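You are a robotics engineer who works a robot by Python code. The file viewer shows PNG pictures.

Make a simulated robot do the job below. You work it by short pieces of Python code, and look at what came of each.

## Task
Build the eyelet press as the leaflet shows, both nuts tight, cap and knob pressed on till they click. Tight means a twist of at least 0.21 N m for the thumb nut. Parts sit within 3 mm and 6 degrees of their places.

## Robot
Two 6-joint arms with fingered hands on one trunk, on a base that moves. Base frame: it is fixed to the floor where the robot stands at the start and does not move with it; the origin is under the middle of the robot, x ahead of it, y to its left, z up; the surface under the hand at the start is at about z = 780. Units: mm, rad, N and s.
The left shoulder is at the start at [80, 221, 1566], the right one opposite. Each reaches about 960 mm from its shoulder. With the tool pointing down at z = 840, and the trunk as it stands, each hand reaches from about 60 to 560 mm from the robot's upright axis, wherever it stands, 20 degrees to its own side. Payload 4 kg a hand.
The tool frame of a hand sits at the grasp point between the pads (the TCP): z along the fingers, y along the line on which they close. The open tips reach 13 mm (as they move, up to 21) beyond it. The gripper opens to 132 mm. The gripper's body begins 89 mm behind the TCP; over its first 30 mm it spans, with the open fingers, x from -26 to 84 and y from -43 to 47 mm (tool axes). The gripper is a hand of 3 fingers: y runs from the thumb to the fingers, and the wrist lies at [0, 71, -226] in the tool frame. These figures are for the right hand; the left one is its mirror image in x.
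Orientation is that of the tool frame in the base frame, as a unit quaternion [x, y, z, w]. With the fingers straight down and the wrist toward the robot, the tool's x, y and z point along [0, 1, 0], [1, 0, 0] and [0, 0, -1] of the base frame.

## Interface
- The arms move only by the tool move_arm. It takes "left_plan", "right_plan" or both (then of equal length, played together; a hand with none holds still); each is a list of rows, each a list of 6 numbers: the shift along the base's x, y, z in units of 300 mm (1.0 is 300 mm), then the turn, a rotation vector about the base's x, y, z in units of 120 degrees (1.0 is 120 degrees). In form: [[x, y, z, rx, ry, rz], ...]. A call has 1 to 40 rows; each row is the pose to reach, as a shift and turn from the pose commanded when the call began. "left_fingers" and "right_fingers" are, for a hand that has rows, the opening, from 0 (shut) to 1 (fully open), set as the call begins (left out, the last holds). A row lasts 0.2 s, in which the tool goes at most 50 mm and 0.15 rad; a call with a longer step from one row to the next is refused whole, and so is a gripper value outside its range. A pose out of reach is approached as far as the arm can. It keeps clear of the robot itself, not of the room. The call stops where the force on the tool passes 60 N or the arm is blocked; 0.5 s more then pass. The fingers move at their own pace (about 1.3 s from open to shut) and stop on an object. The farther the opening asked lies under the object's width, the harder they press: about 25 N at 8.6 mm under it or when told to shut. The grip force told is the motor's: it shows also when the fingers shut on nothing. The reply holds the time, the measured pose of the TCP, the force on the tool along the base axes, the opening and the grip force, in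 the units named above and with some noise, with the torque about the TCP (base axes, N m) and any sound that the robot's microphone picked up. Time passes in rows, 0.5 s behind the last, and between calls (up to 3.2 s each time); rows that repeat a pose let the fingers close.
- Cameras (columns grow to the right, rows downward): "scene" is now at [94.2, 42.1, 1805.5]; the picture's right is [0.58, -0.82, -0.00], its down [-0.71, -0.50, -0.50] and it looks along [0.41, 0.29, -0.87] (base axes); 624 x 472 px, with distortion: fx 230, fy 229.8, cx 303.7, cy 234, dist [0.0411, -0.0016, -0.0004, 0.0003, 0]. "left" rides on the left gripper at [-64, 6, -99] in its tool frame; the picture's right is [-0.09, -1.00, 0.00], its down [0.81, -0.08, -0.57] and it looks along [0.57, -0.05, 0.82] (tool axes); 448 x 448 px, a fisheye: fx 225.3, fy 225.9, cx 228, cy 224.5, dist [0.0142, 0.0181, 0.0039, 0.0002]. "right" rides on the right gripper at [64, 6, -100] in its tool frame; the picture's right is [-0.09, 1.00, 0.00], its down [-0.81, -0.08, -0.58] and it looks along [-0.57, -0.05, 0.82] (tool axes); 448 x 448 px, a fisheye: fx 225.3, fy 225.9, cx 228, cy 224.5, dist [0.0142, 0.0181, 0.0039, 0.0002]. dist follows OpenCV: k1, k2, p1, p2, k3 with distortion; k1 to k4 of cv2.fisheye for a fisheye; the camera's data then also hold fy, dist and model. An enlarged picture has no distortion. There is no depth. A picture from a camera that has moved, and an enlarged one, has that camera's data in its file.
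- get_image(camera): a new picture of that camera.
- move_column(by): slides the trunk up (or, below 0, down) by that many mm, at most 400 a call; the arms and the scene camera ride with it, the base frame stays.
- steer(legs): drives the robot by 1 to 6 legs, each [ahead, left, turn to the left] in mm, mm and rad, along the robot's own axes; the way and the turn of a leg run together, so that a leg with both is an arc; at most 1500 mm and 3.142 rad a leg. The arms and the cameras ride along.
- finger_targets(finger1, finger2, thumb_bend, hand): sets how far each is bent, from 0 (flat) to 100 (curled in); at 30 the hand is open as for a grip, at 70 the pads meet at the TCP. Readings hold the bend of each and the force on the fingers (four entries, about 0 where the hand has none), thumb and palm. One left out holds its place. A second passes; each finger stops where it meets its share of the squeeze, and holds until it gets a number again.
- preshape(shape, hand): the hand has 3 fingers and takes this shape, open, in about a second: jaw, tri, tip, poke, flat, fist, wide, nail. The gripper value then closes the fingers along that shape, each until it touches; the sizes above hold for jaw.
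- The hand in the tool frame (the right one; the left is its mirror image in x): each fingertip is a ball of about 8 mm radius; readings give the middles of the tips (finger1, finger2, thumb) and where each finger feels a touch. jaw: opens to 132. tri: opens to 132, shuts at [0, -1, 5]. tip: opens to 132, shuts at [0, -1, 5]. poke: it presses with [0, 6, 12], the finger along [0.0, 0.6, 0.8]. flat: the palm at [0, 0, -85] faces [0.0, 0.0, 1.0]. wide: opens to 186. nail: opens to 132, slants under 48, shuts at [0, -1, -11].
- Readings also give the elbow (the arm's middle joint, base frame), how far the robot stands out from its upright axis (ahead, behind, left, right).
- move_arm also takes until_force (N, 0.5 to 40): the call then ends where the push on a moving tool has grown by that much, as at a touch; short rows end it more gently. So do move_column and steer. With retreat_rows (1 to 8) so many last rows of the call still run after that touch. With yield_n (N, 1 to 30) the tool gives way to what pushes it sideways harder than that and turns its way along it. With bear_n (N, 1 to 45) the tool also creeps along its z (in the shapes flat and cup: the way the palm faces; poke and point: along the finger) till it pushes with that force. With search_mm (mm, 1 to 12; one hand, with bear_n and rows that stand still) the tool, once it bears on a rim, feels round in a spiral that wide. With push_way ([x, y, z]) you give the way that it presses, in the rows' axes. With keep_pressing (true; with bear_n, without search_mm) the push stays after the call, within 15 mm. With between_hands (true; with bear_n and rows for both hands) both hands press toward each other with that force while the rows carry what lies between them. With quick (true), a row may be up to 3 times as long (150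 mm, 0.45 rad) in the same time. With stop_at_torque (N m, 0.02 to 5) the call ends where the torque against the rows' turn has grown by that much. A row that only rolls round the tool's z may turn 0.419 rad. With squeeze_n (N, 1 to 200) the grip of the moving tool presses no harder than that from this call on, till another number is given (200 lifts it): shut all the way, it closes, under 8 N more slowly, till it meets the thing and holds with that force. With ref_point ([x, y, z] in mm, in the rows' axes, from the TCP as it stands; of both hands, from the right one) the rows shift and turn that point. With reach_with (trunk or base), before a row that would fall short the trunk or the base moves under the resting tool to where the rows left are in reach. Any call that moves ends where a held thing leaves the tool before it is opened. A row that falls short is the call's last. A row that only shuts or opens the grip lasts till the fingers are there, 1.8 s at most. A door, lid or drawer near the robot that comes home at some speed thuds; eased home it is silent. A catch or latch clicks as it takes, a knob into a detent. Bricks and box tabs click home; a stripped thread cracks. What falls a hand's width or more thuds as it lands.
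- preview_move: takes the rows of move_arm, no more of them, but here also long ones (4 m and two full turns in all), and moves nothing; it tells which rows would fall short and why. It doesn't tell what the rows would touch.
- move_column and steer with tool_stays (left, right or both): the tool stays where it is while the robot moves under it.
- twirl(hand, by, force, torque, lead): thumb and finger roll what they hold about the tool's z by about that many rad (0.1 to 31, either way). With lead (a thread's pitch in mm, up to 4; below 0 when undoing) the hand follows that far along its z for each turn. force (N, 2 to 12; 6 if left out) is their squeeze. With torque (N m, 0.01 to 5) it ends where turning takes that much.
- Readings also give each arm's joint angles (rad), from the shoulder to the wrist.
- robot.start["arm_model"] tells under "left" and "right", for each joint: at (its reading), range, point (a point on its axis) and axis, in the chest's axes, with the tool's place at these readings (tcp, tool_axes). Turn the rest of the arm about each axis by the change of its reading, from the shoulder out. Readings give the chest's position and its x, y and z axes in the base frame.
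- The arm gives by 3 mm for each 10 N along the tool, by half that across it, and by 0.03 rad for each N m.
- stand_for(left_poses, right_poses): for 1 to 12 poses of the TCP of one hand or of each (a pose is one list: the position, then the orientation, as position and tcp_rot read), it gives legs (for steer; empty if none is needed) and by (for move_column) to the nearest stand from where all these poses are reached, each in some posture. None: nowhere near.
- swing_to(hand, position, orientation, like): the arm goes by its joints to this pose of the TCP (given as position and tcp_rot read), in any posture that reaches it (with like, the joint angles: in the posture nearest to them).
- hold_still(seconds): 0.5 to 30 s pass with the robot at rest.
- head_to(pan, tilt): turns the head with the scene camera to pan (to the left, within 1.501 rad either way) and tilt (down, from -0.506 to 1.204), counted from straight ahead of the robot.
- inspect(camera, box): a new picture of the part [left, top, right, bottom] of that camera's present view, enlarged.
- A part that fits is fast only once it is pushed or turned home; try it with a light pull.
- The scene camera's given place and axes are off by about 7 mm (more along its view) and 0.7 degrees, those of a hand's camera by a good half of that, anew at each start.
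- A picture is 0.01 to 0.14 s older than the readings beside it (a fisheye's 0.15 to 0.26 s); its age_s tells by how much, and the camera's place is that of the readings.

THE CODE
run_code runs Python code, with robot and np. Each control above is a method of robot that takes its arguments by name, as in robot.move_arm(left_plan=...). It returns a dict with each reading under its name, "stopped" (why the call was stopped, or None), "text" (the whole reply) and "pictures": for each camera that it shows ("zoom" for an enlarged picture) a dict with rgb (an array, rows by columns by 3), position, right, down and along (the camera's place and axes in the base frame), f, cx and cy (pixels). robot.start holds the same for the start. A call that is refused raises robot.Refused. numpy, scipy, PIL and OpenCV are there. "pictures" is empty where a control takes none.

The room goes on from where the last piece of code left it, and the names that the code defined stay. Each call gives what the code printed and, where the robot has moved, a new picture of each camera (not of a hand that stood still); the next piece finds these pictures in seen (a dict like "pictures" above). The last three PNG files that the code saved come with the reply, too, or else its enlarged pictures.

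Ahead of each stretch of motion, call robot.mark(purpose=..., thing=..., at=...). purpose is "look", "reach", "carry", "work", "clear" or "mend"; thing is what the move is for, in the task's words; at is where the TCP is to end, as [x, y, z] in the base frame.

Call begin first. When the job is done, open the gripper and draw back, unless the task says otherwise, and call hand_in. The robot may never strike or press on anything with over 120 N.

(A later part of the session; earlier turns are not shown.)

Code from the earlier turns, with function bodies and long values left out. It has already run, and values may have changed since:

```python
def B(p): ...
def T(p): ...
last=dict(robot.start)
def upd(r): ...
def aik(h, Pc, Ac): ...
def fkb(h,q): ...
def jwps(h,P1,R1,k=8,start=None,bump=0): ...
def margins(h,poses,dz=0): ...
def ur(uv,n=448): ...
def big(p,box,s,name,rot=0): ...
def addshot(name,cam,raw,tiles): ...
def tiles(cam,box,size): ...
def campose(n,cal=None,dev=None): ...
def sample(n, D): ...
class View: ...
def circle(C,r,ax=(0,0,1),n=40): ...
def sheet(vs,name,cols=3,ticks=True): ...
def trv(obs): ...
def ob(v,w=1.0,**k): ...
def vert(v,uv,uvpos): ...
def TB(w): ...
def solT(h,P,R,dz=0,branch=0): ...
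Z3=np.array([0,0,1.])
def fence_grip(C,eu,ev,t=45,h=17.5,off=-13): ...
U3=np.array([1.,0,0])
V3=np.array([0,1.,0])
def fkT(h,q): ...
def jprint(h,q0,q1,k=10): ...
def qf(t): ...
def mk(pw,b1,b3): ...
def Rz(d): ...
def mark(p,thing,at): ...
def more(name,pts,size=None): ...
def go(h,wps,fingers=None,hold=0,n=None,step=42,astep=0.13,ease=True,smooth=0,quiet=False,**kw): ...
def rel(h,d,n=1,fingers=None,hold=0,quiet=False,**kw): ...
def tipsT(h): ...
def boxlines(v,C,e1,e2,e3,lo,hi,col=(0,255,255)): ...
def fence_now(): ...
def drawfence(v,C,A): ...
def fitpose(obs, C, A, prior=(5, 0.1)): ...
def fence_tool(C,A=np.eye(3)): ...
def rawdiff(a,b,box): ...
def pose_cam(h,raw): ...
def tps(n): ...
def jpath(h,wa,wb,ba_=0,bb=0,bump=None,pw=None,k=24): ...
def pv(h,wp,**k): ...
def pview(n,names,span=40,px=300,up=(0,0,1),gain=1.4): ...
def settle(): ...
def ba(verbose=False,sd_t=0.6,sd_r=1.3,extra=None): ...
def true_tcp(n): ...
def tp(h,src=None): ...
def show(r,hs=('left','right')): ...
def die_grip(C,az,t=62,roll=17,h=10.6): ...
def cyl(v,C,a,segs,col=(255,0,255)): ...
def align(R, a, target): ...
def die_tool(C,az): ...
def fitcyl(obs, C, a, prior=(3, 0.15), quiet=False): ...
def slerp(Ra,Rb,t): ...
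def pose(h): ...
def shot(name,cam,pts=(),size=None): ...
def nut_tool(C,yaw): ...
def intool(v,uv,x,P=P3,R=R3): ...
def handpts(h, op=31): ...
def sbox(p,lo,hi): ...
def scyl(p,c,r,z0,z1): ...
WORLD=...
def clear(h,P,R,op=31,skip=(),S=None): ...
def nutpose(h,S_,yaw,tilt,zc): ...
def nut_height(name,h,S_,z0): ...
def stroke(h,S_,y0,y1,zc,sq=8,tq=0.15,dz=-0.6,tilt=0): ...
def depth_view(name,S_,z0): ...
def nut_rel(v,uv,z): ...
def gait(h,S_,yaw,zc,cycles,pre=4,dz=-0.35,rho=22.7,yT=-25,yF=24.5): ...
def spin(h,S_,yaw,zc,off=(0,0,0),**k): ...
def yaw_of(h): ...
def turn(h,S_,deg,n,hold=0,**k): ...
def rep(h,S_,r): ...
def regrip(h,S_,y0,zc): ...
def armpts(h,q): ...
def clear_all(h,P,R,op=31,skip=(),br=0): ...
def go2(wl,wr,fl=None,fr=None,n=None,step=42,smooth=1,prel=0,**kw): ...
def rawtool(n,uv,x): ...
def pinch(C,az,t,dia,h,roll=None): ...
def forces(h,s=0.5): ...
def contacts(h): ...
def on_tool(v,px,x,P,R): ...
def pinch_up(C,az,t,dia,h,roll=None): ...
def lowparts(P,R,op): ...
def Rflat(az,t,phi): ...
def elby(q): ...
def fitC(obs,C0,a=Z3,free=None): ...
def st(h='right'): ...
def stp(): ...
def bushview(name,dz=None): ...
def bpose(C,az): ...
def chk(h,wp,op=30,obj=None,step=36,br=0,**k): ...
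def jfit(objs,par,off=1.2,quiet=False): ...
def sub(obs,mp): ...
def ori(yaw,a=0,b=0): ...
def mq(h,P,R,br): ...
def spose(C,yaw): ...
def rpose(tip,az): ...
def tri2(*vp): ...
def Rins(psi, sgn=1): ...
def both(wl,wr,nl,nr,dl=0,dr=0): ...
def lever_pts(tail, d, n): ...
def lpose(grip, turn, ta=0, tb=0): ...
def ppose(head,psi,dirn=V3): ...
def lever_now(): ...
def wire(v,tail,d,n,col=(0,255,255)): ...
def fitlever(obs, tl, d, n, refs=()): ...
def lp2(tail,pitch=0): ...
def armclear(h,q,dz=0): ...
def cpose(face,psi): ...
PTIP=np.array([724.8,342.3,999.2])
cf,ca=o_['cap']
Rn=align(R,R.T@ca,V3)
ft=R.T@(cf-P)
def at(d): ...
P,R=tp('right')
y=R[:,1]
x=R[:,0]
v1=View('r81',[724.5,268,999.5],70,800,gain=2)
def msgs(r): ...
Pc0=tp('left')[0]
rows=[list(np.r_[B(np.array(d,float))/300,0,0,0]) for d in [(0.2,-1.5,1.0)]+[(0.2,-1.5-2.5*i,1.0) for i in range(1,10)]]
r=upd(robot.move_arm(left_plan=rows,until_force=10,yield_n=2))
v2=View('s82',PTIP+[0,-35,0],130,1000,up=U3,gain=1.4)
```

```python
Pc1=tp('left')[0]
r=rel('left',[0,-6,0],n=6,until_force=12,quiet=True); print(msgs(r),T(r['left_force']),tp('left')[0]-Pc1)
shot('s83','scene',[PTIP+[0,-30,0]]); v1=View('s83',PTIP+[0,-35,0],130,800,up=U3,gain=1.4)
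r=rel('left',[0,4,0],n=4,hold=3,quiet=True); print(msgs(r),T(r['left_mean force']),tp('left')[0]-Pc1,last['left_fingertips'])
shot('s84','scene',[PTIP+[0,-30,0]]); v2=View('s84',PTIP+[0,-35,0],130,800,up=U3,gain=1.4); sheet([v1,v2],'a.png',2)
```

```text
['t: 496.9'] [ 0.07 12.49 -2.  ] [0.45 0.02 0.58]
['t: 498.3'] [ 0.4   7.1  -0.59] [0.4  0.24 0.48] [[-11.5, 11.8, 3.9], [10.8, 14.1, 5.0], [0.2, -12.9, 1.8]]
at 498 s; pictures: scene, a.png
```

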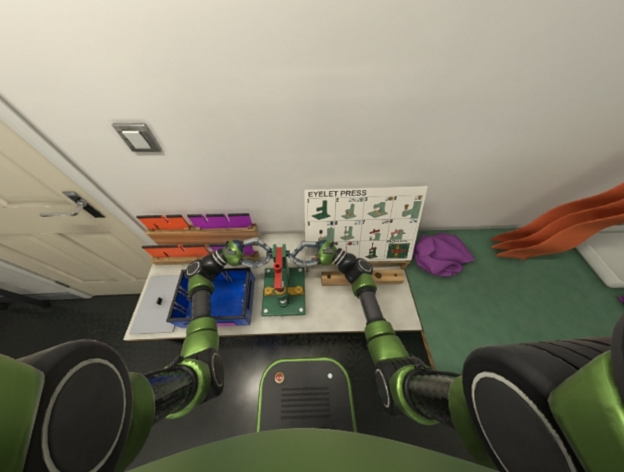

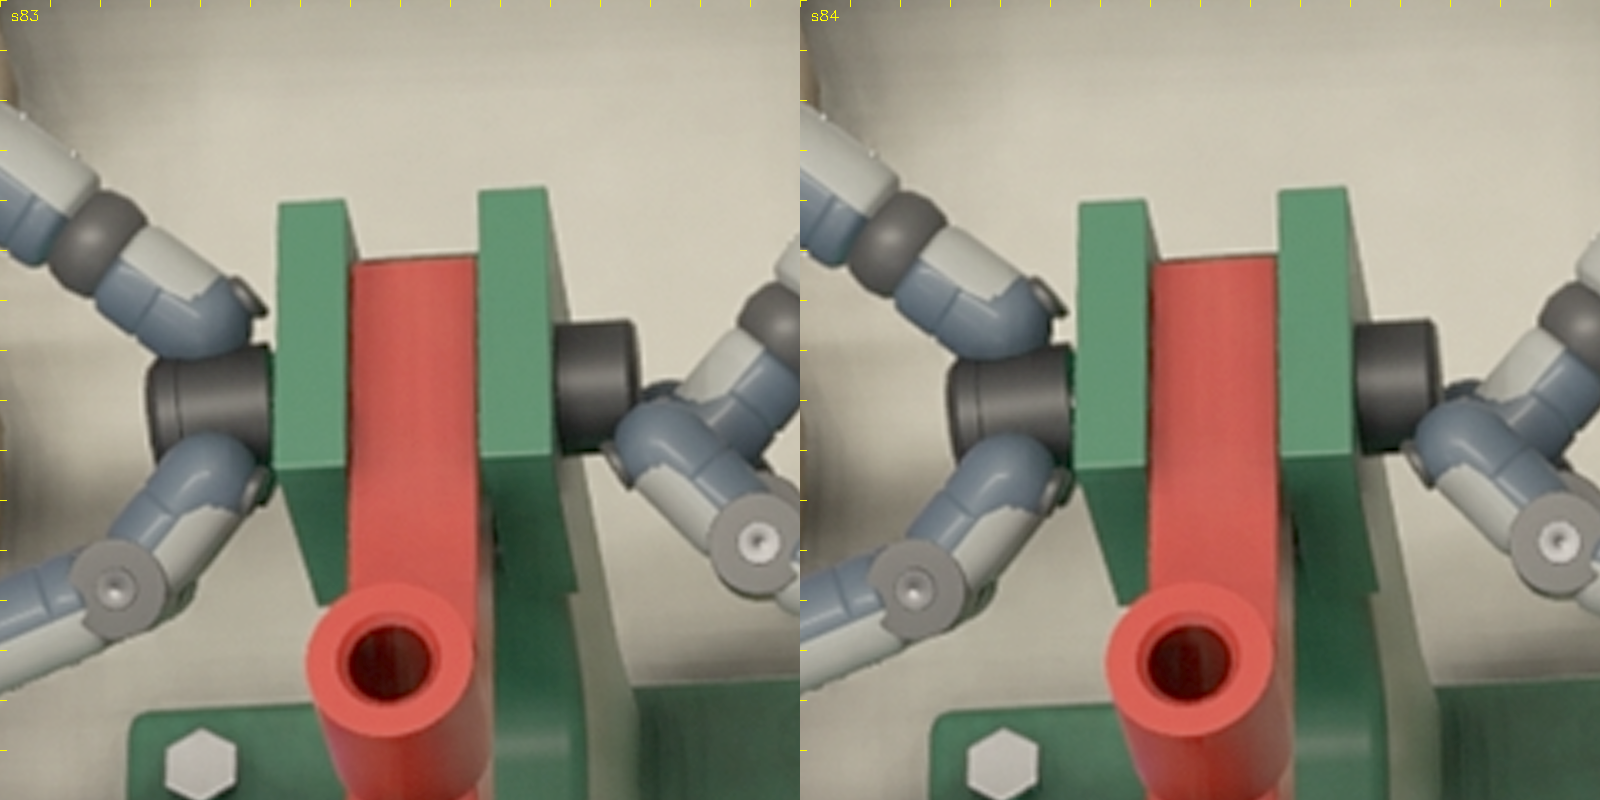

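```python
r=rel('left',[0,8,0],n=4,hold=3,quiet=True); print(msgs(r),T(r['left_mean force']),tp('left')[0]-Pc1,last['left_fingertips'])
shot('s85','scene',[PTIP+[0,-30,0]]); v2=View('s85',PTIP+[0,-35,0],130,800,up=U3,gain=1.4); sheet([v1,v2],'a.png',2)
```

```text
['t: 500.3', 'heard: pop'] [ 1.5  -0.33  0.22] [ 0.24  5.07 -0.48] [[-11.5, 11.8, 3.9], [10.8, 14.1, 5.0], [0.2, -12.9, 1.8]]
at 500 s; pictures: scene, left, a.png
```

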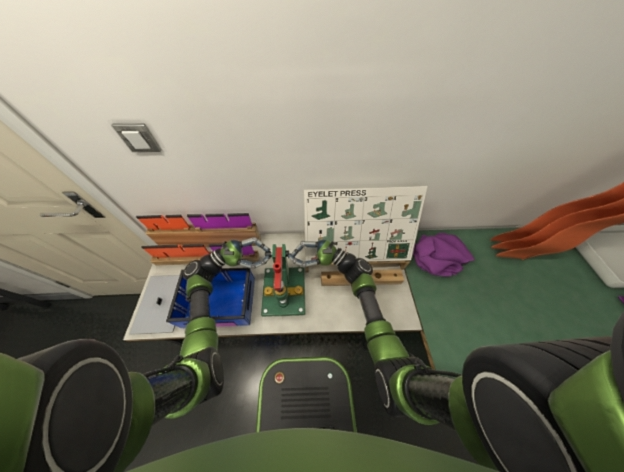

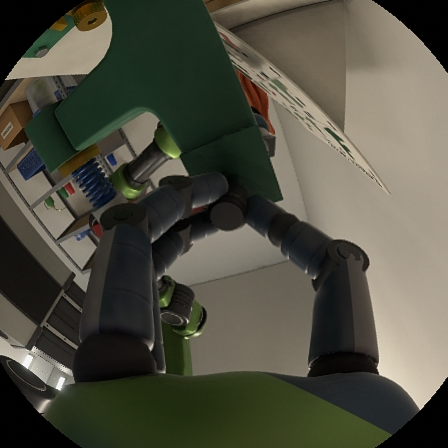

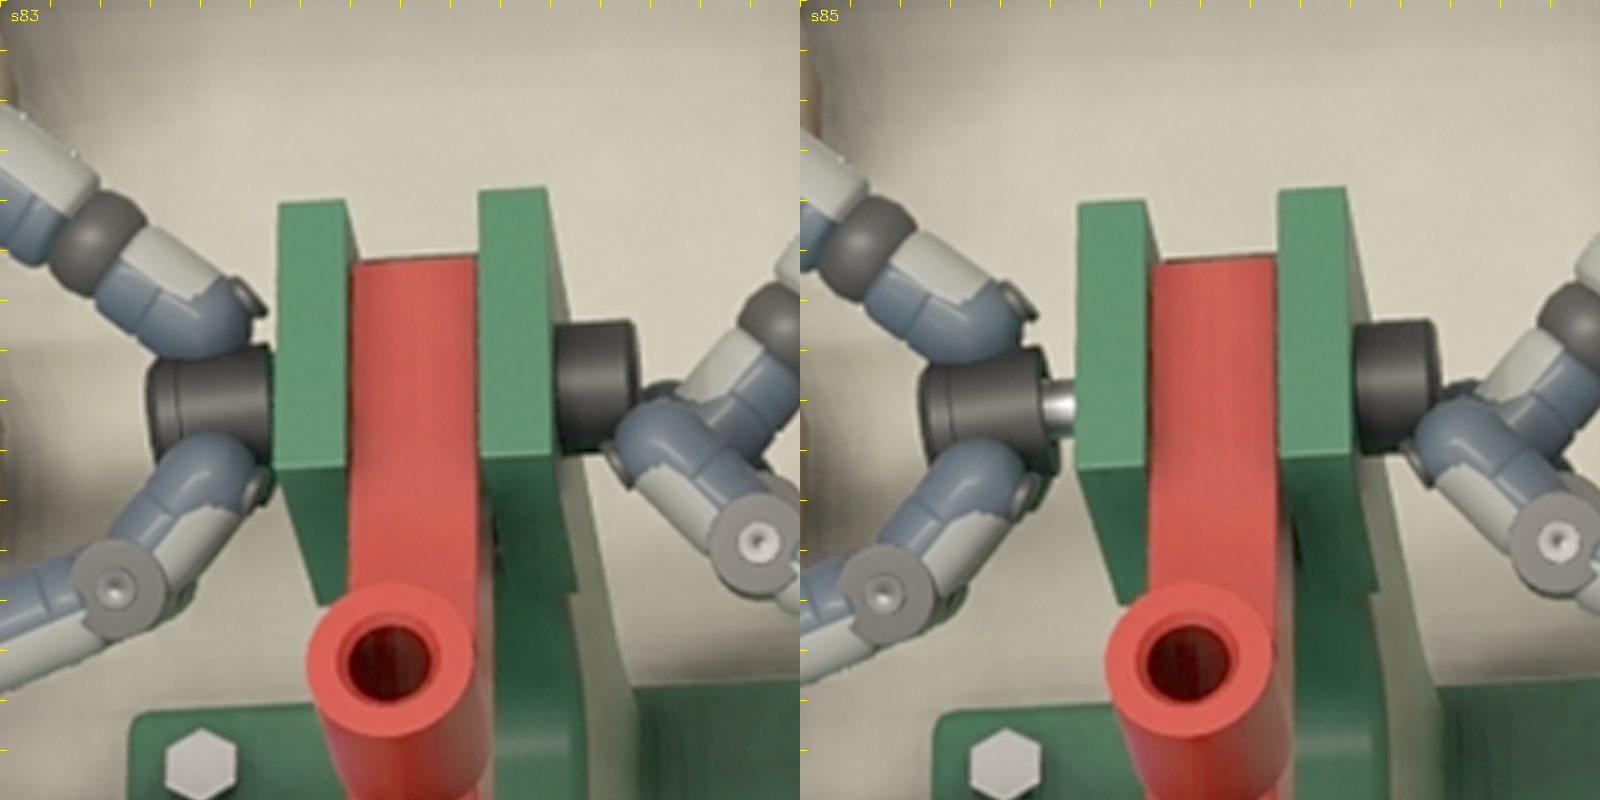

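```python
mark('mend','cap',Pc1)
r=rel('left',[0,10,0],n=3,hold=1,quiet=True); print(msgs(r),T(r['left_force']),tp('left')[0]-Pc1)
r=rel('left',[0,-18,0],n=14,until_force=4,yield_n=2,quiet=True); print(msgs(r),T(r['left_force']),tp('left')[0]-Pc1)
forces('left'); print(tp('left')[0]-Pc1)
```

```text
['t: 501.2'] [ 0.56 -0.52 -0.6 ] [-0.2  14.31 -0.28]
['t: 504.4', "stopped in row 14 (left hand): the force on the tool changed by as much as was asked; the commanded pose now lies on the row's line, as far along as the tool got"] [2.28 1.63 0.8 ] [0.43 0.84 0.36]
F [2.05 1.14 0.12] [15.2, 13.6, 0.0, 0.0, 26.4, 0.1] 14.5 24.9 [ 726.87  342.28 1000.57]
[0.41 0.8  0.37]
at 505 s; pictures: scene, left
```

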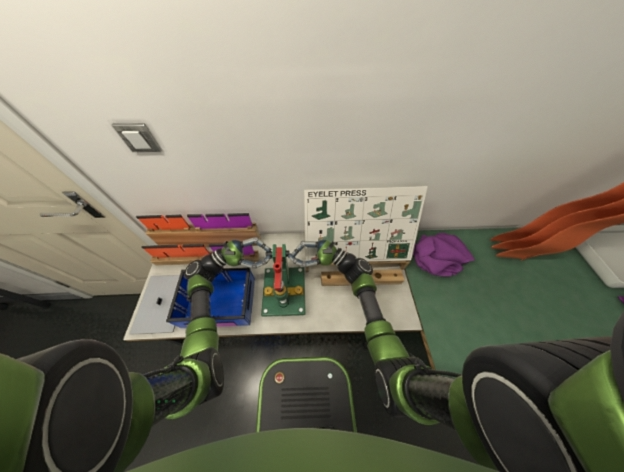

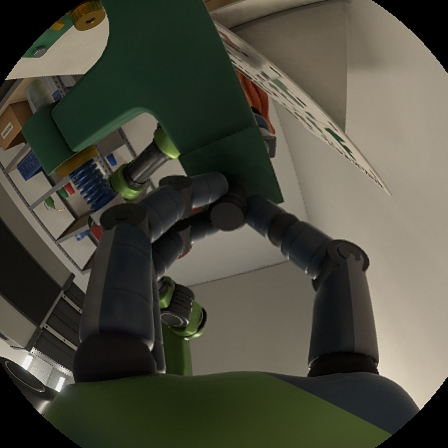

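```python
mark('work','cap',Pc1)
r=rel('left',[0,-10,0],n=10,hold=3,quiet=True); print(msgs(r),T(r['left_mean force']),tp('left')[0]-Pc1,last['left_fingertips']); print('right',T(r['right_mean force']),tp('right')[0])
shot('s86','scene',[PTIP+[0,-30,0]]); v2=View('s86',PTIP+[0,-35,0],130,800,up=U3,gain=1.4); sheet([v1,v2],'a.png',2)
```

```text
['t: 507.6', 'heard: snap'] [ 0.63 14.51 -0.97] [ 1.13 -1.49 -0.05] [[-11.5, 11.8, 3.9], [12.4, 13.4, 3.1], [-0.5, -11.9, 2.8]]
right [-15.57 -20.52  -8.53] [724.39 258.72 996.01]
at 508 s; pictures: scene, a.png
```

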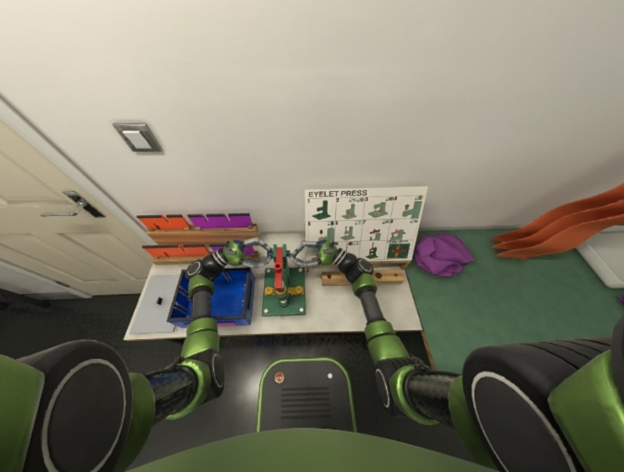

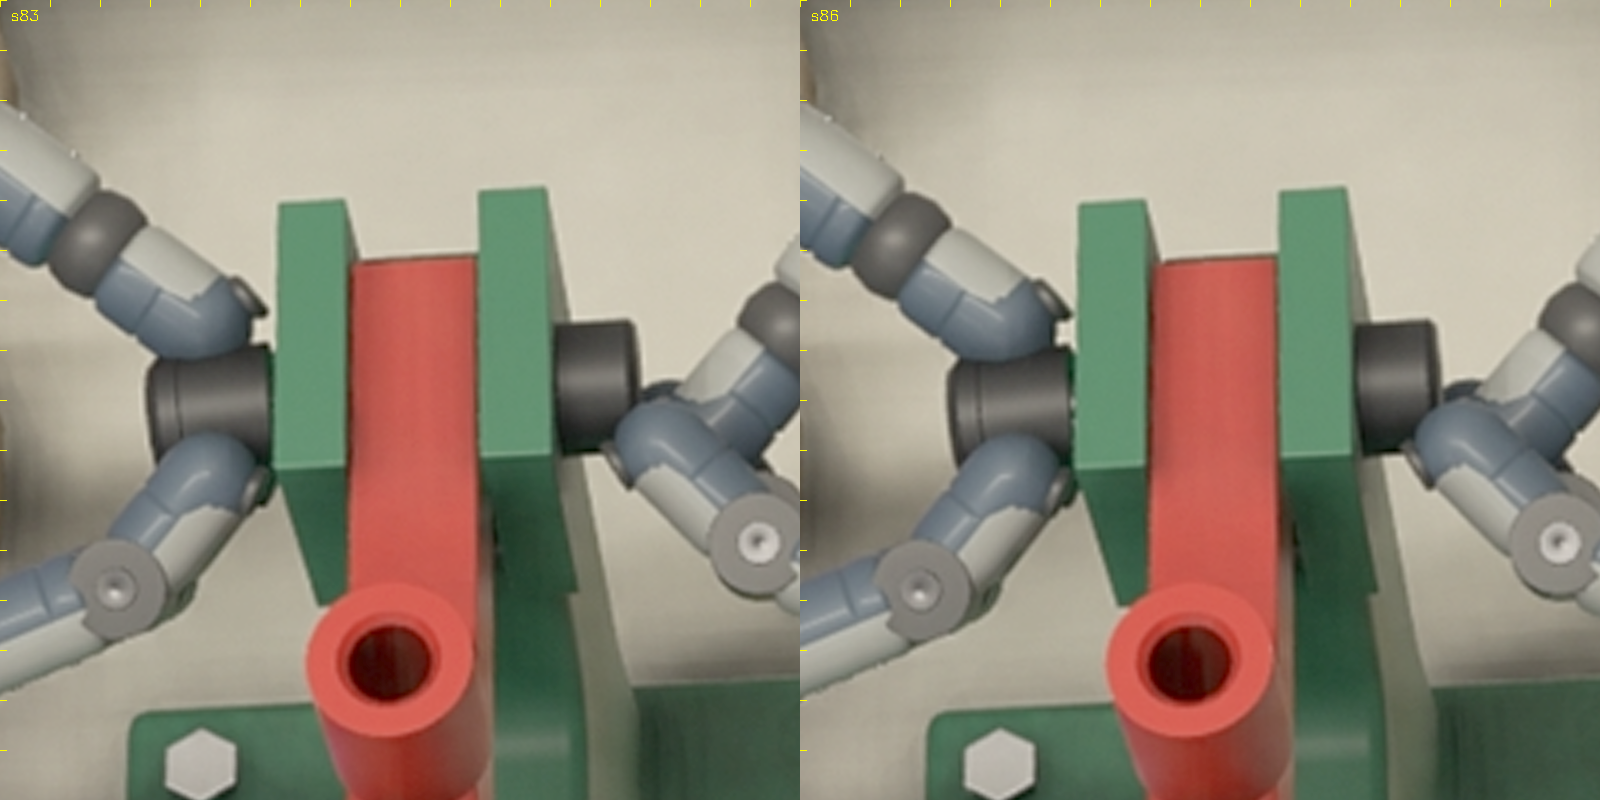

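```python
r=rel('left',[0,9,0],n=5,hold=3,quiet=True); F=T(r['left_mean force']); print(msgs(r),F,tp('left')[0]-Pc1)
for i in range(4):
    if F[1]<-2.3 or 'pop' in r['text']: break
    d=float(np.clip((F[1]+3)/2.0,0.6,2.0)); r=rel('left',[0,d,0],n=2,hold=3,quiet=True); F=T(r['left_mean force']); print(round(d,1),msgs(r),F,tp('left')[0]-Pc1)
shot('s87','scene',[PTIP+[0,-30,0]]); v2=View('s87',PTIP+[0,-35,0],130,800,up=U3,gain=1.4); sheet([v1,v2],'a.png',2)
```

```text
['t: 509.4'] [ 2.36  1.24 -1.23] [ 0.71 -0.98 -0.16]
2.0 ['t: 510.4'] [ 2.75 -3.2  -0.24] [ 0.73 -0.67 -0.26]
at 510 s; pictures: scene, a.png
```

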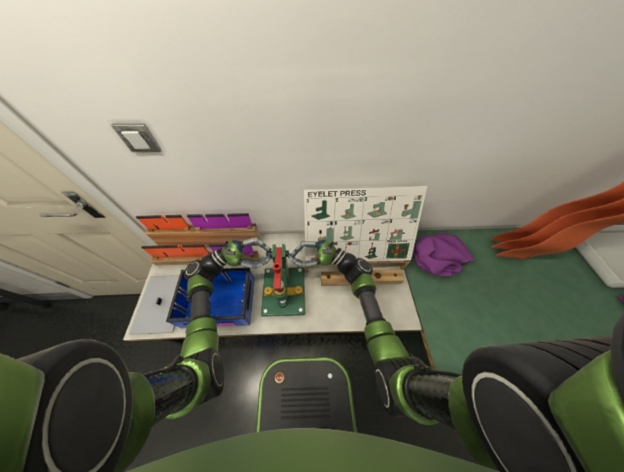

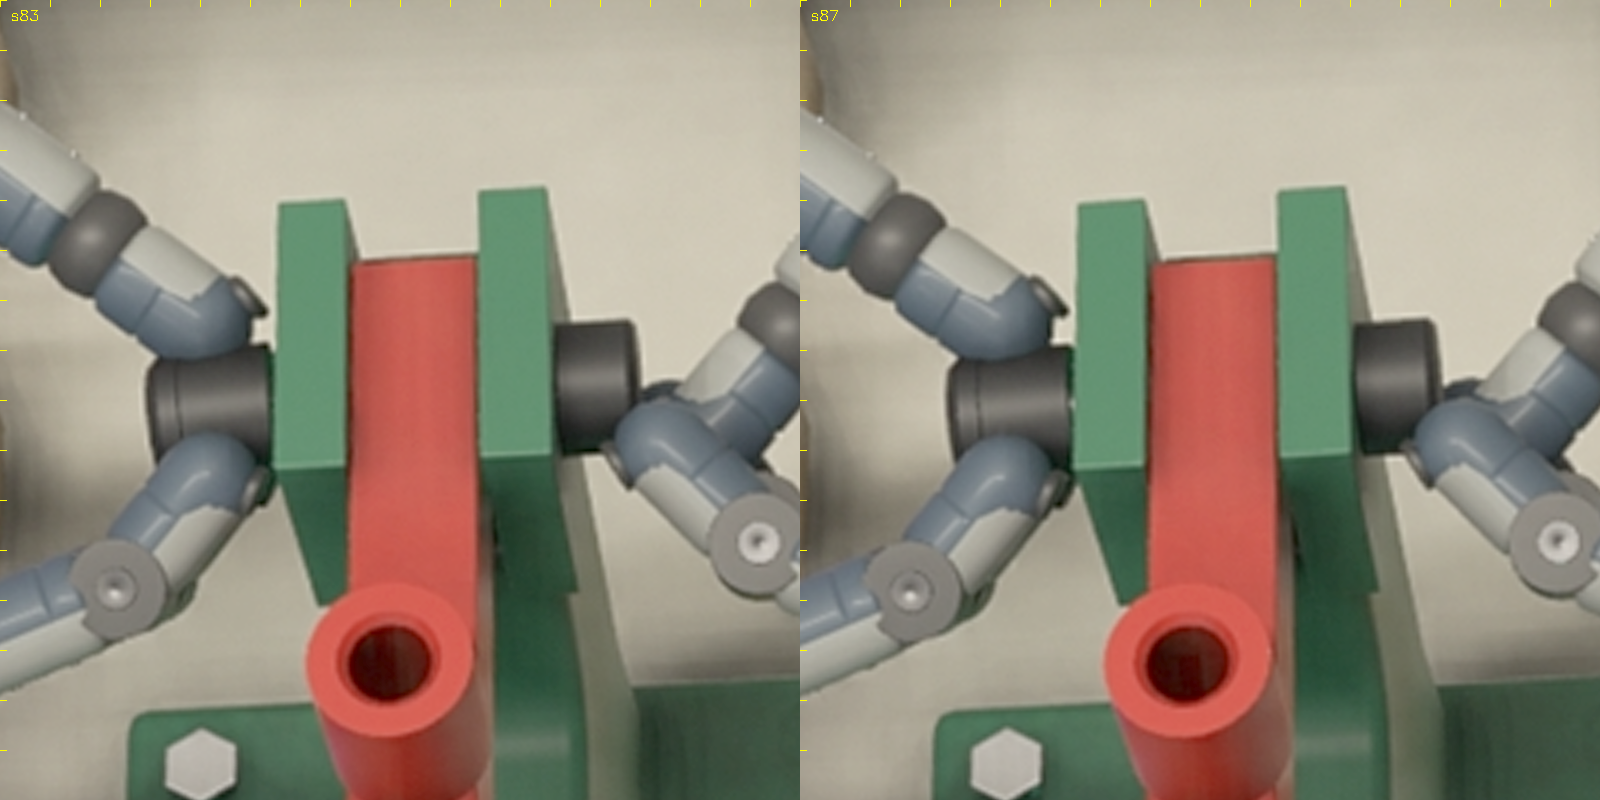

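```python
WORLD.pop('rhand',None); WORLD['pinend']=lambda p:sbox(p,(713,268,988),(736,349,1011))
ROD=np.array([709.6,47.3,923.]); SOCK=np.array([659,302.7,1039.])
def flat3(C,az,t=90):
    R=Rflat(az,t,180); return np.array(C,float)-R@np.array([0,0,4.4]),R
for az in (0,10,20,30,40):
    g=flat3([709.6,47.3,870],az); m,q=mq('right',*g,0); print(az,round(m,2),round(elby(q)),q,clear_all('right',*g,30,skip=('rod',)),[round(mq('right',*flat3([659,302.7,z],az+10),0)[0],2) for z in (1095,1135)])
for az in (20,35,50):
    for t in (70,78):
        g=pinch_up([659,302.7,1170],az,t,34,0); k=pinch_up([656.5,.8,794.5],az-25,t,34,0); print(az,t,[round(float(solT('right',*g,dz,0)[0]),2) for dz in (0,60,110)],[round(float(solT('right',*k,dz,0)[0] or -9),2) for dz in (0,60,110)],clear('right',*k,42,skip=('knob',)))
P,R=tp('right'); GRd=flat3([709.6,47.3,872],15); ARd=(GRd[0]-GRd[1][:,2]*30+[0,0,4],GRd[1])
w1=(P+[0,-22,2],R); w2=(P+[-12,-45,14],R)
w0=jpath('right',w2,(ARd[0]+[-22,0,22],ARd[1]),0,0,bump=[0,-0.05,0,0.15,0,0,0])
wr=[w1,w2]+w0[1::2]+[ARd]
chk('right',wr,op=30,step=42)
```

```text
0 0.82 -207 [ 0.19 -0.33  0.    1.28  2.02 -1.02 -0.75] (24.0, 'leaflet') [np.float64(0.51), np.float64(0.4)]
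10 0.71 -201 [ 0.37 -0.27  0.    1.24  1.76 -1.29 -0.63] (20.6, 'leaflet') [np.float64(0.49), np.float64(0.37)]
20 0.48 -210 [ 0.48 -0.19  0.    1.17  1.6  -1.53 -0.59] (17.4, 'leaflet') [np.float64(0.49), np.float64(0.38)]
30 0.29 -228 [ 0.53 -0.09  0.    1.08  1.47 -1.72 -0.59] (14.4, 'leaflet') [np.float64(0.52), np.float64(0.41)]
40 0.13 -252 [ 0.55  0.03  0.    0.95  1.35 -1.87 -0.63] (10.9, 'leaflet') [np.float64(0.58), np.float64(0.47)]
20 70 [0.09, 0.22, 0.34] [0.71, 0.83, 0.72] (2.7, 'table')
20 78 [0.13, 0.27, 0.4] [0.74, 0.89, -0.02] (0.7, 'table')
35 70 [0.11, 0.24, 0.36] [0.67, 0.74, 0.6] (2.7, 'table')
35 78 [0.15, 0.29, 0.42] [0.64, 0.7, -0.11] (0.7, 'table')
50 70 [0.2, 0.32, 0.44] [0.39, 0.51, 0.21] (1.0, 'rack')
50 78 [0.23, 0.36, 0.49] [0.38, 0.49, -0.28] (0.7, 'table')
[724. 236. 998.] 0.61 (19.2, 'rod') None (-222, array([-0.  , -0.02,  0.  ,  1.34,  2.03, -1.04,  2.39]))
[ 712.  212. 1006.] 0.57 (36.8, 'leaflet') None (-223, array([ 0.07, -0.07,  0.  ,  1.43,  1.98, -1.08,  2.43]))
[709. 205. 994.] 0.69 (32.8, 'rod') None (-223, array([ 0.09, -0.09,  0.  ,  1.45,  1.96, -1.1 ,  2.31]))
[707. 198. 983.] 0.81 (22.8, 'rod') None (-222, array([ 0.11, -0.11,  0.  ,  1.46,  1.95, -1.12,  2.2 ]))
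[706. 189. 972.] 0.87 (14.6, 'rod') None (-222, array([ 0.13, -0.13,  0.  ,  1.48,  1.93, -1.14,  2.08]))
[705. 181. 962.] 0.85 (8.6, 'rod') None (-221, array([ 0.15, -0.14,  0.  ,  1.5 ,  1.92, -1.16,  1.96]))
[705. 171. 953.] 0.83 (7.2, 'rod') None (-219, array([ 0.17, -0.16,  0.  ,  1.51,  1.9 , -1.18,  1.85]))
[705. 161. 944.] 0.81 (8.7, 'rod') None (-218, array([ 0.19, -0.18,  0.  ,  1.53,  1.88, -1.2 ,  1.72]))
[706. 151. 936.] 0.79 (13.7, 'rod') None (-216, array([ 0.22, -0.2 ,  0.  ,  1.54,  1.87, -1.22,  1.6 ]))
[707. 140. 929.] 0.77 (19.7, 'rod') None (-214, array([ 0.24, -0.21,  0.  ,  1.55,  1.85, -1.23,  1.48]))
[707. 129. 923.] 0.75 (20.3, 'rod') None (-211, array([ 0.26, -0.23,  0.  ,  1.56,  1.83, -1.25,  1.36]))
[708. 118. 917.] 0.73 (12.5, 'rod') None (-209, array([ 0.28, -0.24,  0.  ,  1.56,  1.82, -1.27,  1.23]))
[708. 107. 913.] 0.71 (4.1, 'rod') None (-206, array([ 0.3 , -0.26,  0.  ,  1.57,  1.8 , -1.29,  1.1 ]))
[708.  95. 908.] 0.69 (-4.4, 'rod') None (-203, array([ 0.33, -0.27,  0.  ,  1.57,  1.78, -1.31,  0.97]))
[707.  85. 905.] 0.67 (-12.3, 'rod') None (-200, array([ 0.35, -0.29,  0.  ,  1.57,  1.76, -1.34,  0.84]))
[706.  75. 902.] 0.65 (-14.1, 'rod') None (-197, array([ 0.37, -0.3 ,  0.  ,  1.56,  1.75, -1.36,  0.7 ]))
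[704.  66. 900.] 0.63 (-9.1, 'rod') None (-194, array([ 0.4 , -0.31,  0.  ,  1.56,  1.73, -1.38,  0.56]))
[701.  57. 899.] 0.6 (-6.0, 'rod') None (-190, array([ 0.42, -0.32,  0.  ,  1.55,  1.71, -1.4 ,  0.42]))
[696.  50. 897.] 0.58 (-0.3, 'rod') None (-187, array([ 0.45, -0.33,  0.  ,  1.53,  1.69, -1.43,  0.27]))
[691.  45. 896.] 0.56 (7.4, 'rod') None (-183, array([ 0.48, -0.35,  0.  ,  1.51,  1.67, -1.45,  0.12]))
[684.  40. 896.] 0.53 (14.5, 'rod') None (-180, array([ 0.5 , -0.35,  0.  ,  1.49,  1.65, -1.47, -0.03]))
[676.  38. 896.] 0.51 (21.8, 'rod') None (-176, array([ 0.53, -0.36,  0.  ,  1.47,  1.63, -1.5 , -0.19]))
[667.  37. 897.] 0.49 (28.7, 'rod') None (-172, array([ 0.56, -0.37,  0.  ,  1.45,  1.61, -1.52, -0.34]))
[656.  38. 898.] 0.46 (36.2, 'rod') None (-168, array([ 0.59, -0.38,  0.  ,  1.42,  1.58, -1.55, -0.5 ]))
[668.  38. 885.] 0.49 (27.4, 'rod') None (-180, array([ 0.55, -0.33,  0.  ,  1.34,  1.6 , -1.52, -0.56]))
[676.  38. 876.] 0.51 (21.5, 'rod') None (-188, array([ 0.53, -0.3 ,  0.  ,  1.28,  1.62, -1.5 , -0.59]))
26 every row is in reach
at 510 s; pictures: scene
```

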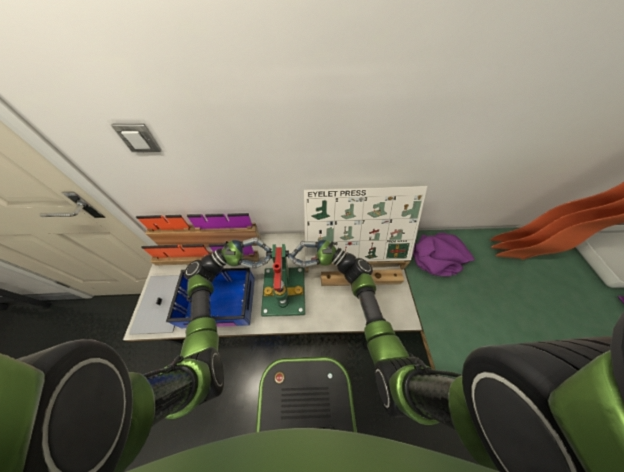

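```python
ARd=(GRd[0]-GRd[1][:,2]*20+[0,0,6],GRd[1])
w0=jpath('right',w2,(ARd[0]+[-2,2,75],ARd[1]),0,0,bump=[0,0,0,0.0,0,0,0])
wr=[w1,w2]
for i,(Pw,Rw) in enumerate(w0):
    s=(i+1)/len(w0); Pw=Pw.copy(); Pw[2]=np.interp(s,[0,.5,.8,1],[1012,1008,985,w0[-1][0][2]])
    if i%2: wr.append((Pw,Rw))
wr+=[ARd]
chk('right',wr,op=32,step=42)
```

```text
[724. 237. 998.] 0.61 (18.7, 'rod') None (-222, array([-0.01, -0.02,  0.  ,  1.34,  2.03, -1.04,  2.39]))
[ 712.  212. 1010.] 0.56 (38.3, 'leaflet') None (-223, array([ 0.07, -0.07,  0.  ,  1.44,  1.97, -1.08,  2.45]))
[ 710.  206. 1011.] 0.62 (42.0, 'rod') None (-223, array([ 0.09, -0.1 ,  0.  ,  1.51,  1.93, -1.08,  2.38]))
[ 709.  200. 1011.] 0.7 (42.5, 'rod') None (-222, array([ 0.1 , -0.12,  0.  ,  1.57,  1.9 , -1.08,  2.31]))
[ 709.  193. 1011.] 0.77 (46.3, 'rod') None (-221, array([ 0.12, -0.15,  0.  ,  1.62,  1.87, -1.09,  2.23]))
[ 709.  185. 1011.] 0.85 (53.3, 'rod') None (-220, array([ 0.14, -0.17,  0.  ,  1.67,  1.84, -1.09,  2.15]))
[ 709.  176. 1010.] 0.85 (62.5, 'rod') None (-218, array([ 0.16, -0.19,  0.  ,  1.71,  1.81, -1.1 ,  2.06]))
[ 710.  167. 1010.] 0.81 (72.8, 'rod') None (-216, array([ 0.17, -0.21,  0.  ,  1.75,  1.79, -1.12,  1.97]))
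[ 711.  157. 1010.] 0.77 (72.8, 'rod') None (-215, array([ 0.19, -0.22,  0.  ,  1.79,  1.76, -1.13,  1.88]))
[ 712.  147. 1009.] 0.74 (65.5, 'rod') None (-212, array([ 0.21, -0.24,  0.  ,  1.82,  1.74, -1.14,  1.78]))
[ 714.  137. 1009.] 0.72 (59.4, 'rod') None (-210, array([ 0.23, -0.26,  0.  ,  1.85,  1.73, -1.16,  1.68]))
[ 715.  127. 1009.] 0.69 (55.4, 'rod') None (-208, array([ 0.24, -0.28,  0.  ,  1.87,  1.71, -1.18,  1.57]))
[ 716.  117. 1008.] 0.67 (53.6, 'rod') None (-205, array([ 0.26, -0.29,  0.  ,  1.89,  1.7 , -1.2 ,  1.46]))
[ 717.  107. 1007.] 0.66 (52.1, 'rod') None (-202, array([ 0.28, -0.31,  0.  ,  1.9 ,  1.69, -1.22,  1.34]))
[ 717.   97. 1004.] 0.66 (46.5, 'rod') None (-199, array([ 0.3 , -0.33,  0.  ,  1.9 ,  1.68, -1.24,  1.2 ]))
[ 717.   88. 1000.] 0.66 (39.9, 'rod') None (-196, array([ 0.32, -0.34,  0.  ,  1.9 ,  1.68, -1.26,  1.07]))
[716.  79. 997.] 0.67 (35.0, 'rod') None (-193, array([ 0.33, -0.36,  0.  ,  1.89,  1.67, -1.28,  0.93]))
[715.  71. 994.] 0.68 (32.2, 'rod') None (-190, array([ 0.35, -0.37,  0.  ,  1.88,  1.66, -1.3 ,  0.78]))
[713.  64. 990.] 0.68 (30.1, 'rod') None (-186, array([ 0.37, -0.38,  0.  ,  1.86,  1.66, -1.32,  0.63]))
[711.  58. 986.] 0.66 (28.8, 'rod') None (-183, array([ 0.39, -0.39,  0.  ,  1.84,  1.65, -1.35,  0.48]))
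[707.  53. 981.] 0.64 (27.4, 'rod') None (-180, array([ 0.41, -0.4 ,  0.  ,  1.81,  1.65, -1.37,  0.32]))
[703.  49. 975.] 0.62 (24.2, 'rod') None (-177, array([ 0.43, -0.41,  0.  ,  1.77,  1.64, -1.39,  0.16]))
[698.  45. 968.] 0.6 (21.5, 'rod') None (-175, array([ 0.45, -0.41,  0.  ,  1.73,  1.63, -1.41, -0.01]))
[691.  44. 961.] 0.58 (19.8, 'rod') None (-173, array([ 0.47, -0.41,  0.  ,  1.68,  1.62, -1.43, -0.18]))
[684.  43. 953.] 0.56 (19.7, 'rod') None (-172, array([ 0.49, -0.41,  0.  ,  1.63,  1.61, -1.45, -0.35]))
[685.  42. 916.] 0.55 (14.5, 'rod') None (-181, array([ 0.49, -0.35,  0.  ,  1.46,  1.62, -1.46, -0.46]))
[686.  41. 890.] 0.54 (14.8, 'rod') None (-188, array([ 0.49, -0.31,  0.  ,  1.34,  1.63, -1.46, -0.54]))
[686.  41. 878.] 0.54 (15.0, 'rod') None (-192, array([ 0.49, -0.29,  0.  ,  1.28,  1.63, -1.47, -0.58]))
28 right hand would fall short: row 22, 23, 24, 25 (row 22: the arm would meet the robot's body; short by 7.0 mm and 0.087 rad; another posture of the arm reaches the last p
at 510 s; pictures: scene
```

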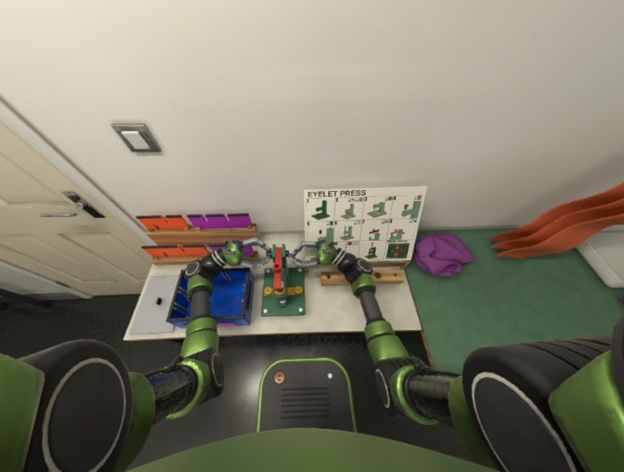

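```python
GRd=flat3([709.6,47.3,872],3); ARd=(GRd[0]-GRd[1][:,2]*18+[0,0,6],GRd[1])
w0=jpath('right',w2,(ARd[0]+[8,2,75],ARd[1]),0,0)
wr=[w1,w2]
for i,(Pw,Rw) in enumerate(w0):
    s=(i+1)/len(w0); Pw=Pw.copy(); Pw[2]=np.interp(s,[0,.5,.8,1],[1012,1005,982,w0[-1][0][2]])
    if i%2: wr.append((Pw,Rw))
wr+=[ARd]
print([ (clear_all('right',Pw,Rw,32)[0],round(elby(mq('right',Pw,Rw,0)[1]))) for Pw,Rw in wr]); pv('right',wr)
```

```text
[(18.8, -222), (37.2, -223), (44.5, -222), (51.8, -220), (67.4, -218), (78.2, -215), (63.7, -212), (54.6, -209), (46.1, -205), (32.6, -201), (26.0, -198), (21.9, -194), (17.1, -191), (15.4, -189), (13.7, -196)]
28 every row is in reach
at 510 s; pictures: scene
```

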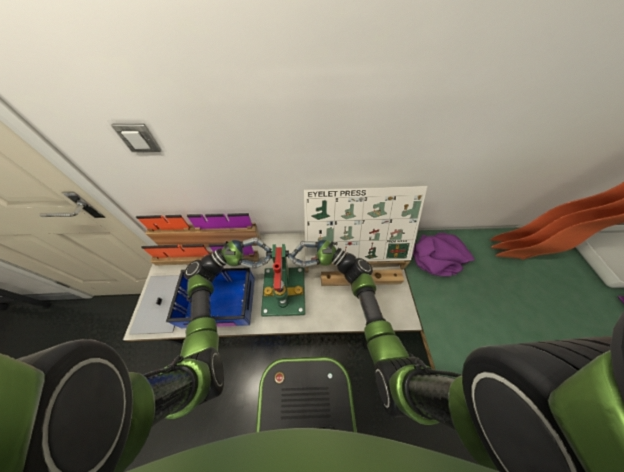

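```python
P,R=tp('right'); mark('clear','pin',P+[0,-16,0])
r=rel('right',[-2,-26,-1],n=4,hold=1,squeeze_n=3,quiet=True); print(msgs(r),T(r['right_force']),T(r['left_force']),tp('right')[0])
r=rel('left',[0,-1.2,0],n=1,hold=2,fingers=26/132,quiet=True); print(msgs(r)); st('left')
P,R=tp('right'); Pl,Rl=tp('left')
wr[0]=(P+[-2,-12,3],R)
wl=[(Pl+[0,20,0],Rl),(Pl+[-4,50,4],Rl)]
a=both(wl,wr,8,28)
if a:
    mark('reach','rod',ARd[0]); r=upd(robot.move_arm(**a,right_fingers=32/132)); print(msgs(r)); show(r); settle()
    shot('s88','scene',[PTIP+[0,-30,0],ROD+[0,0,-40],[640,302,1000]]); shot('r88','right',[ROD+[0,0,-10],ROD+[0,0,-55],ROD+[0,0,-100]]); shot('l88','left',[[724,335,999],SOCK])
    v1=View('s88',PTIP+[0,-35,0],130,700,up=U3,gain=1.4); v2=View('r88',ROD+[0,0,-45],150,700); cyl(v2,ROD,Z3,[(0,4),(-6,6),(-103,6)]); v3=View('l88',[700,325,1005],130,700,gain=2)
    sheet([v1,v2],'a.png',2); sheet([v3],'b.png',1)
```

```text
['t: 512.0', 'heard: pop'] [-0.26 -0.12 -0.2 ] [-0.09  0.03  0.2 ] [728.09 243.   999.38]
['t: 514.1']
F [ 0.2  -0.05  0.04] ff [0.1, 0.1, 0.1, 0.0, 0.0, 0.0] grip 0.0 open 26.0 TCP [ 726.35  341.47 1000.48] tips [[-12.2, 20.8, 4.7], [12.2, 21.1, 5.2], [-0.3, -22.1, 4.1]]
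  tipsT [[713.5, 337.7, 979.9], [701.8, 337.1, 1001.3], [745.9, 336.5, 1010.4]]
  contact [723.7  337.57 987.98] n [ 0.78 -0.01  0.62]
  contact [ 712.42  337.89 1001.94] n [1.   0.08 0.06]
  contact [ 732.24  339.82 1002.89] n [-0.86  0.21 -0.47]
28 right hand would fall short: row 23, 24, 25, 26, 27, 28 (row 23: the arm would meet the robot's body; short by 9.0 mm and 0.122 rad; another posture of the arm reaches the last pose; with reach_with the robot looks for a place from which the rows are in reach)
left_plan max step 7.8
right_plan max step 27.3
at 514 s; pictures: scene, right, left
```

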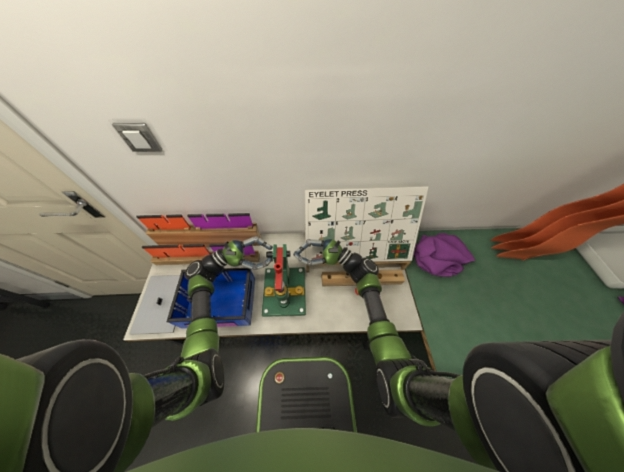

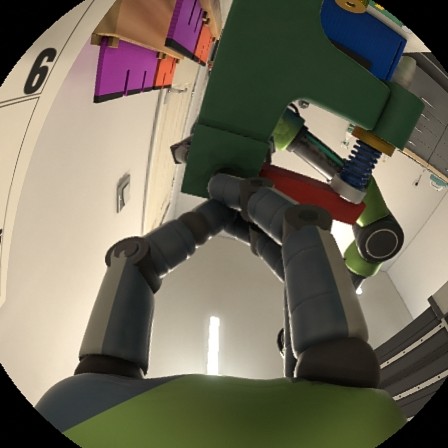

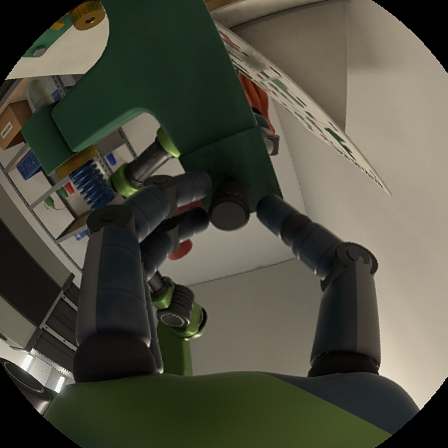

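```python
shot('s89','scene',[PTIP+[0,-30,0]]); shot('l89','left',[[724,335,999]]); shot('r89','right',[[724,262,999]])
v1=View('s89',PTIP+[0,-35,0],130,1000,up=U3,gain=1.4); v2=View('l89',PTIP,70,700,gain=2); v3=View('r89',[724.5,262,999.5],70,700,gain=2)
sheet([v1],'a.png',1); sheet([v2,v3],'b.png',2); st('right')
```

```text
F [ 0.03 -0.03  0.08] ff [0.0, 0.1, 0.0, 0.0, 0.1, 0.0] grip 3.1 open 0.1 TCP [727.97 242.98 999.48] tips [[12.1, 1.9, 5.7], [-12.3, 6.7, 6.4], [0.5, 0.0, 0.4]]
  tipsT [[730.6, 248.9, 987.6], [717.1, 249.1, 1008.5], [728.2, 243.4, 999.0]]
  contact [ 718.36  254.6  1004.61] n [ 0.18  0.8  -0.57]
at 516 s; pictures: a.png, b.png
```

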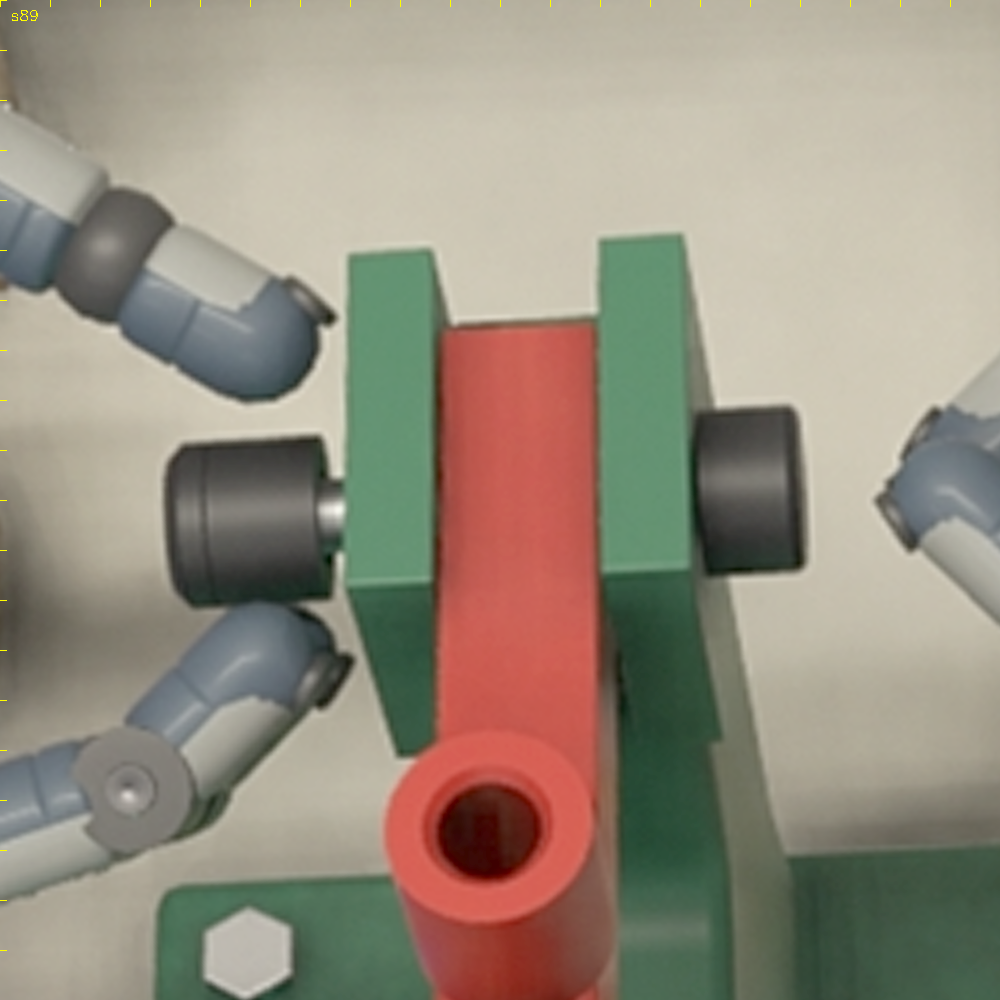

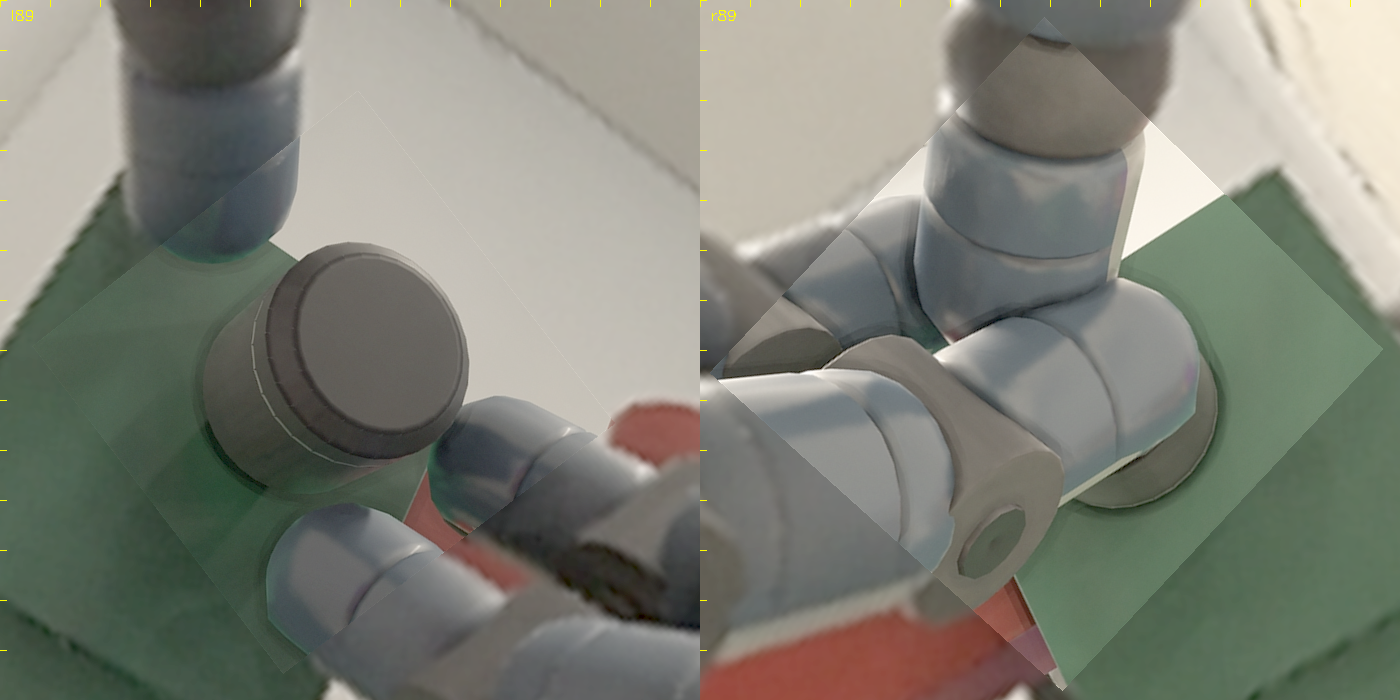

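```python
P,R=tp('right'); HC=np.array([724.4,268.2,998.8]); TG=HC-R@np.array([0,-20.6,14.3+5]); print(TG,clear_all('right',TG+[0,5,0],R,22,skip=('pinend',)))
mark('mend','pin',TG+[0,5,0])
r=go('right',[(TG,R)],n=4,hold=2,fingers=22/132,squeeze_n=25,quiet=True); print(msgs(r),tp('right')[0]-TG)
r=rel('right',[0,12,0],n=8,until_force=4,quiet=True); print(msgs(r),tp('right')[0]-TG)
r=rel('right',[0,5,0],n=3,hold=3,quiet=True); st('right')
shot('s90','scene',[PTIP+[0,-30,0]]); shot('r90','right',[[724,262,999]])
v1=View('s90',PTIP+[0,-35,0],130,800,up=U3,gain=1.4); v3=View('r90',[724.5,265,999.5],70,800,gain=2); sheet([v1,v3],'a.png',2)
```

```text
[705.45 248.85 990.83] (13.8, 'fork')
['t: 517.6'] [-0.53 -1.66  1.3 ]
['t: 519.5', "stopped in row 7 (right hand): the force on the tool changed by as much as was asked; the commanded pose now lies on the row's line, as far along as the tool got"] [0.27 3.97 0.4 ]
F [ 0.98 -9.34 -0.03] ff [0.0, 0.0, 0.0, 0.0, 9.8, 0.0] grip 0.0 open 23.1 TCP [705.55 253.74 990.97] tips [[12.0, 18.8, 4.9], [-12.4, 18.9, 5.7], [0.2, -20.4, 3.5]]
  tipsT [[692.5, 259.0, 973.0], [683.4, 259.3, 995.6], [724.6, 257.1, 998.4]]
  contact [726.94 268.   993.75] n [ 0.2   0.9  -0.39]
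at 521 s; pictures: scene, right, a.png
```

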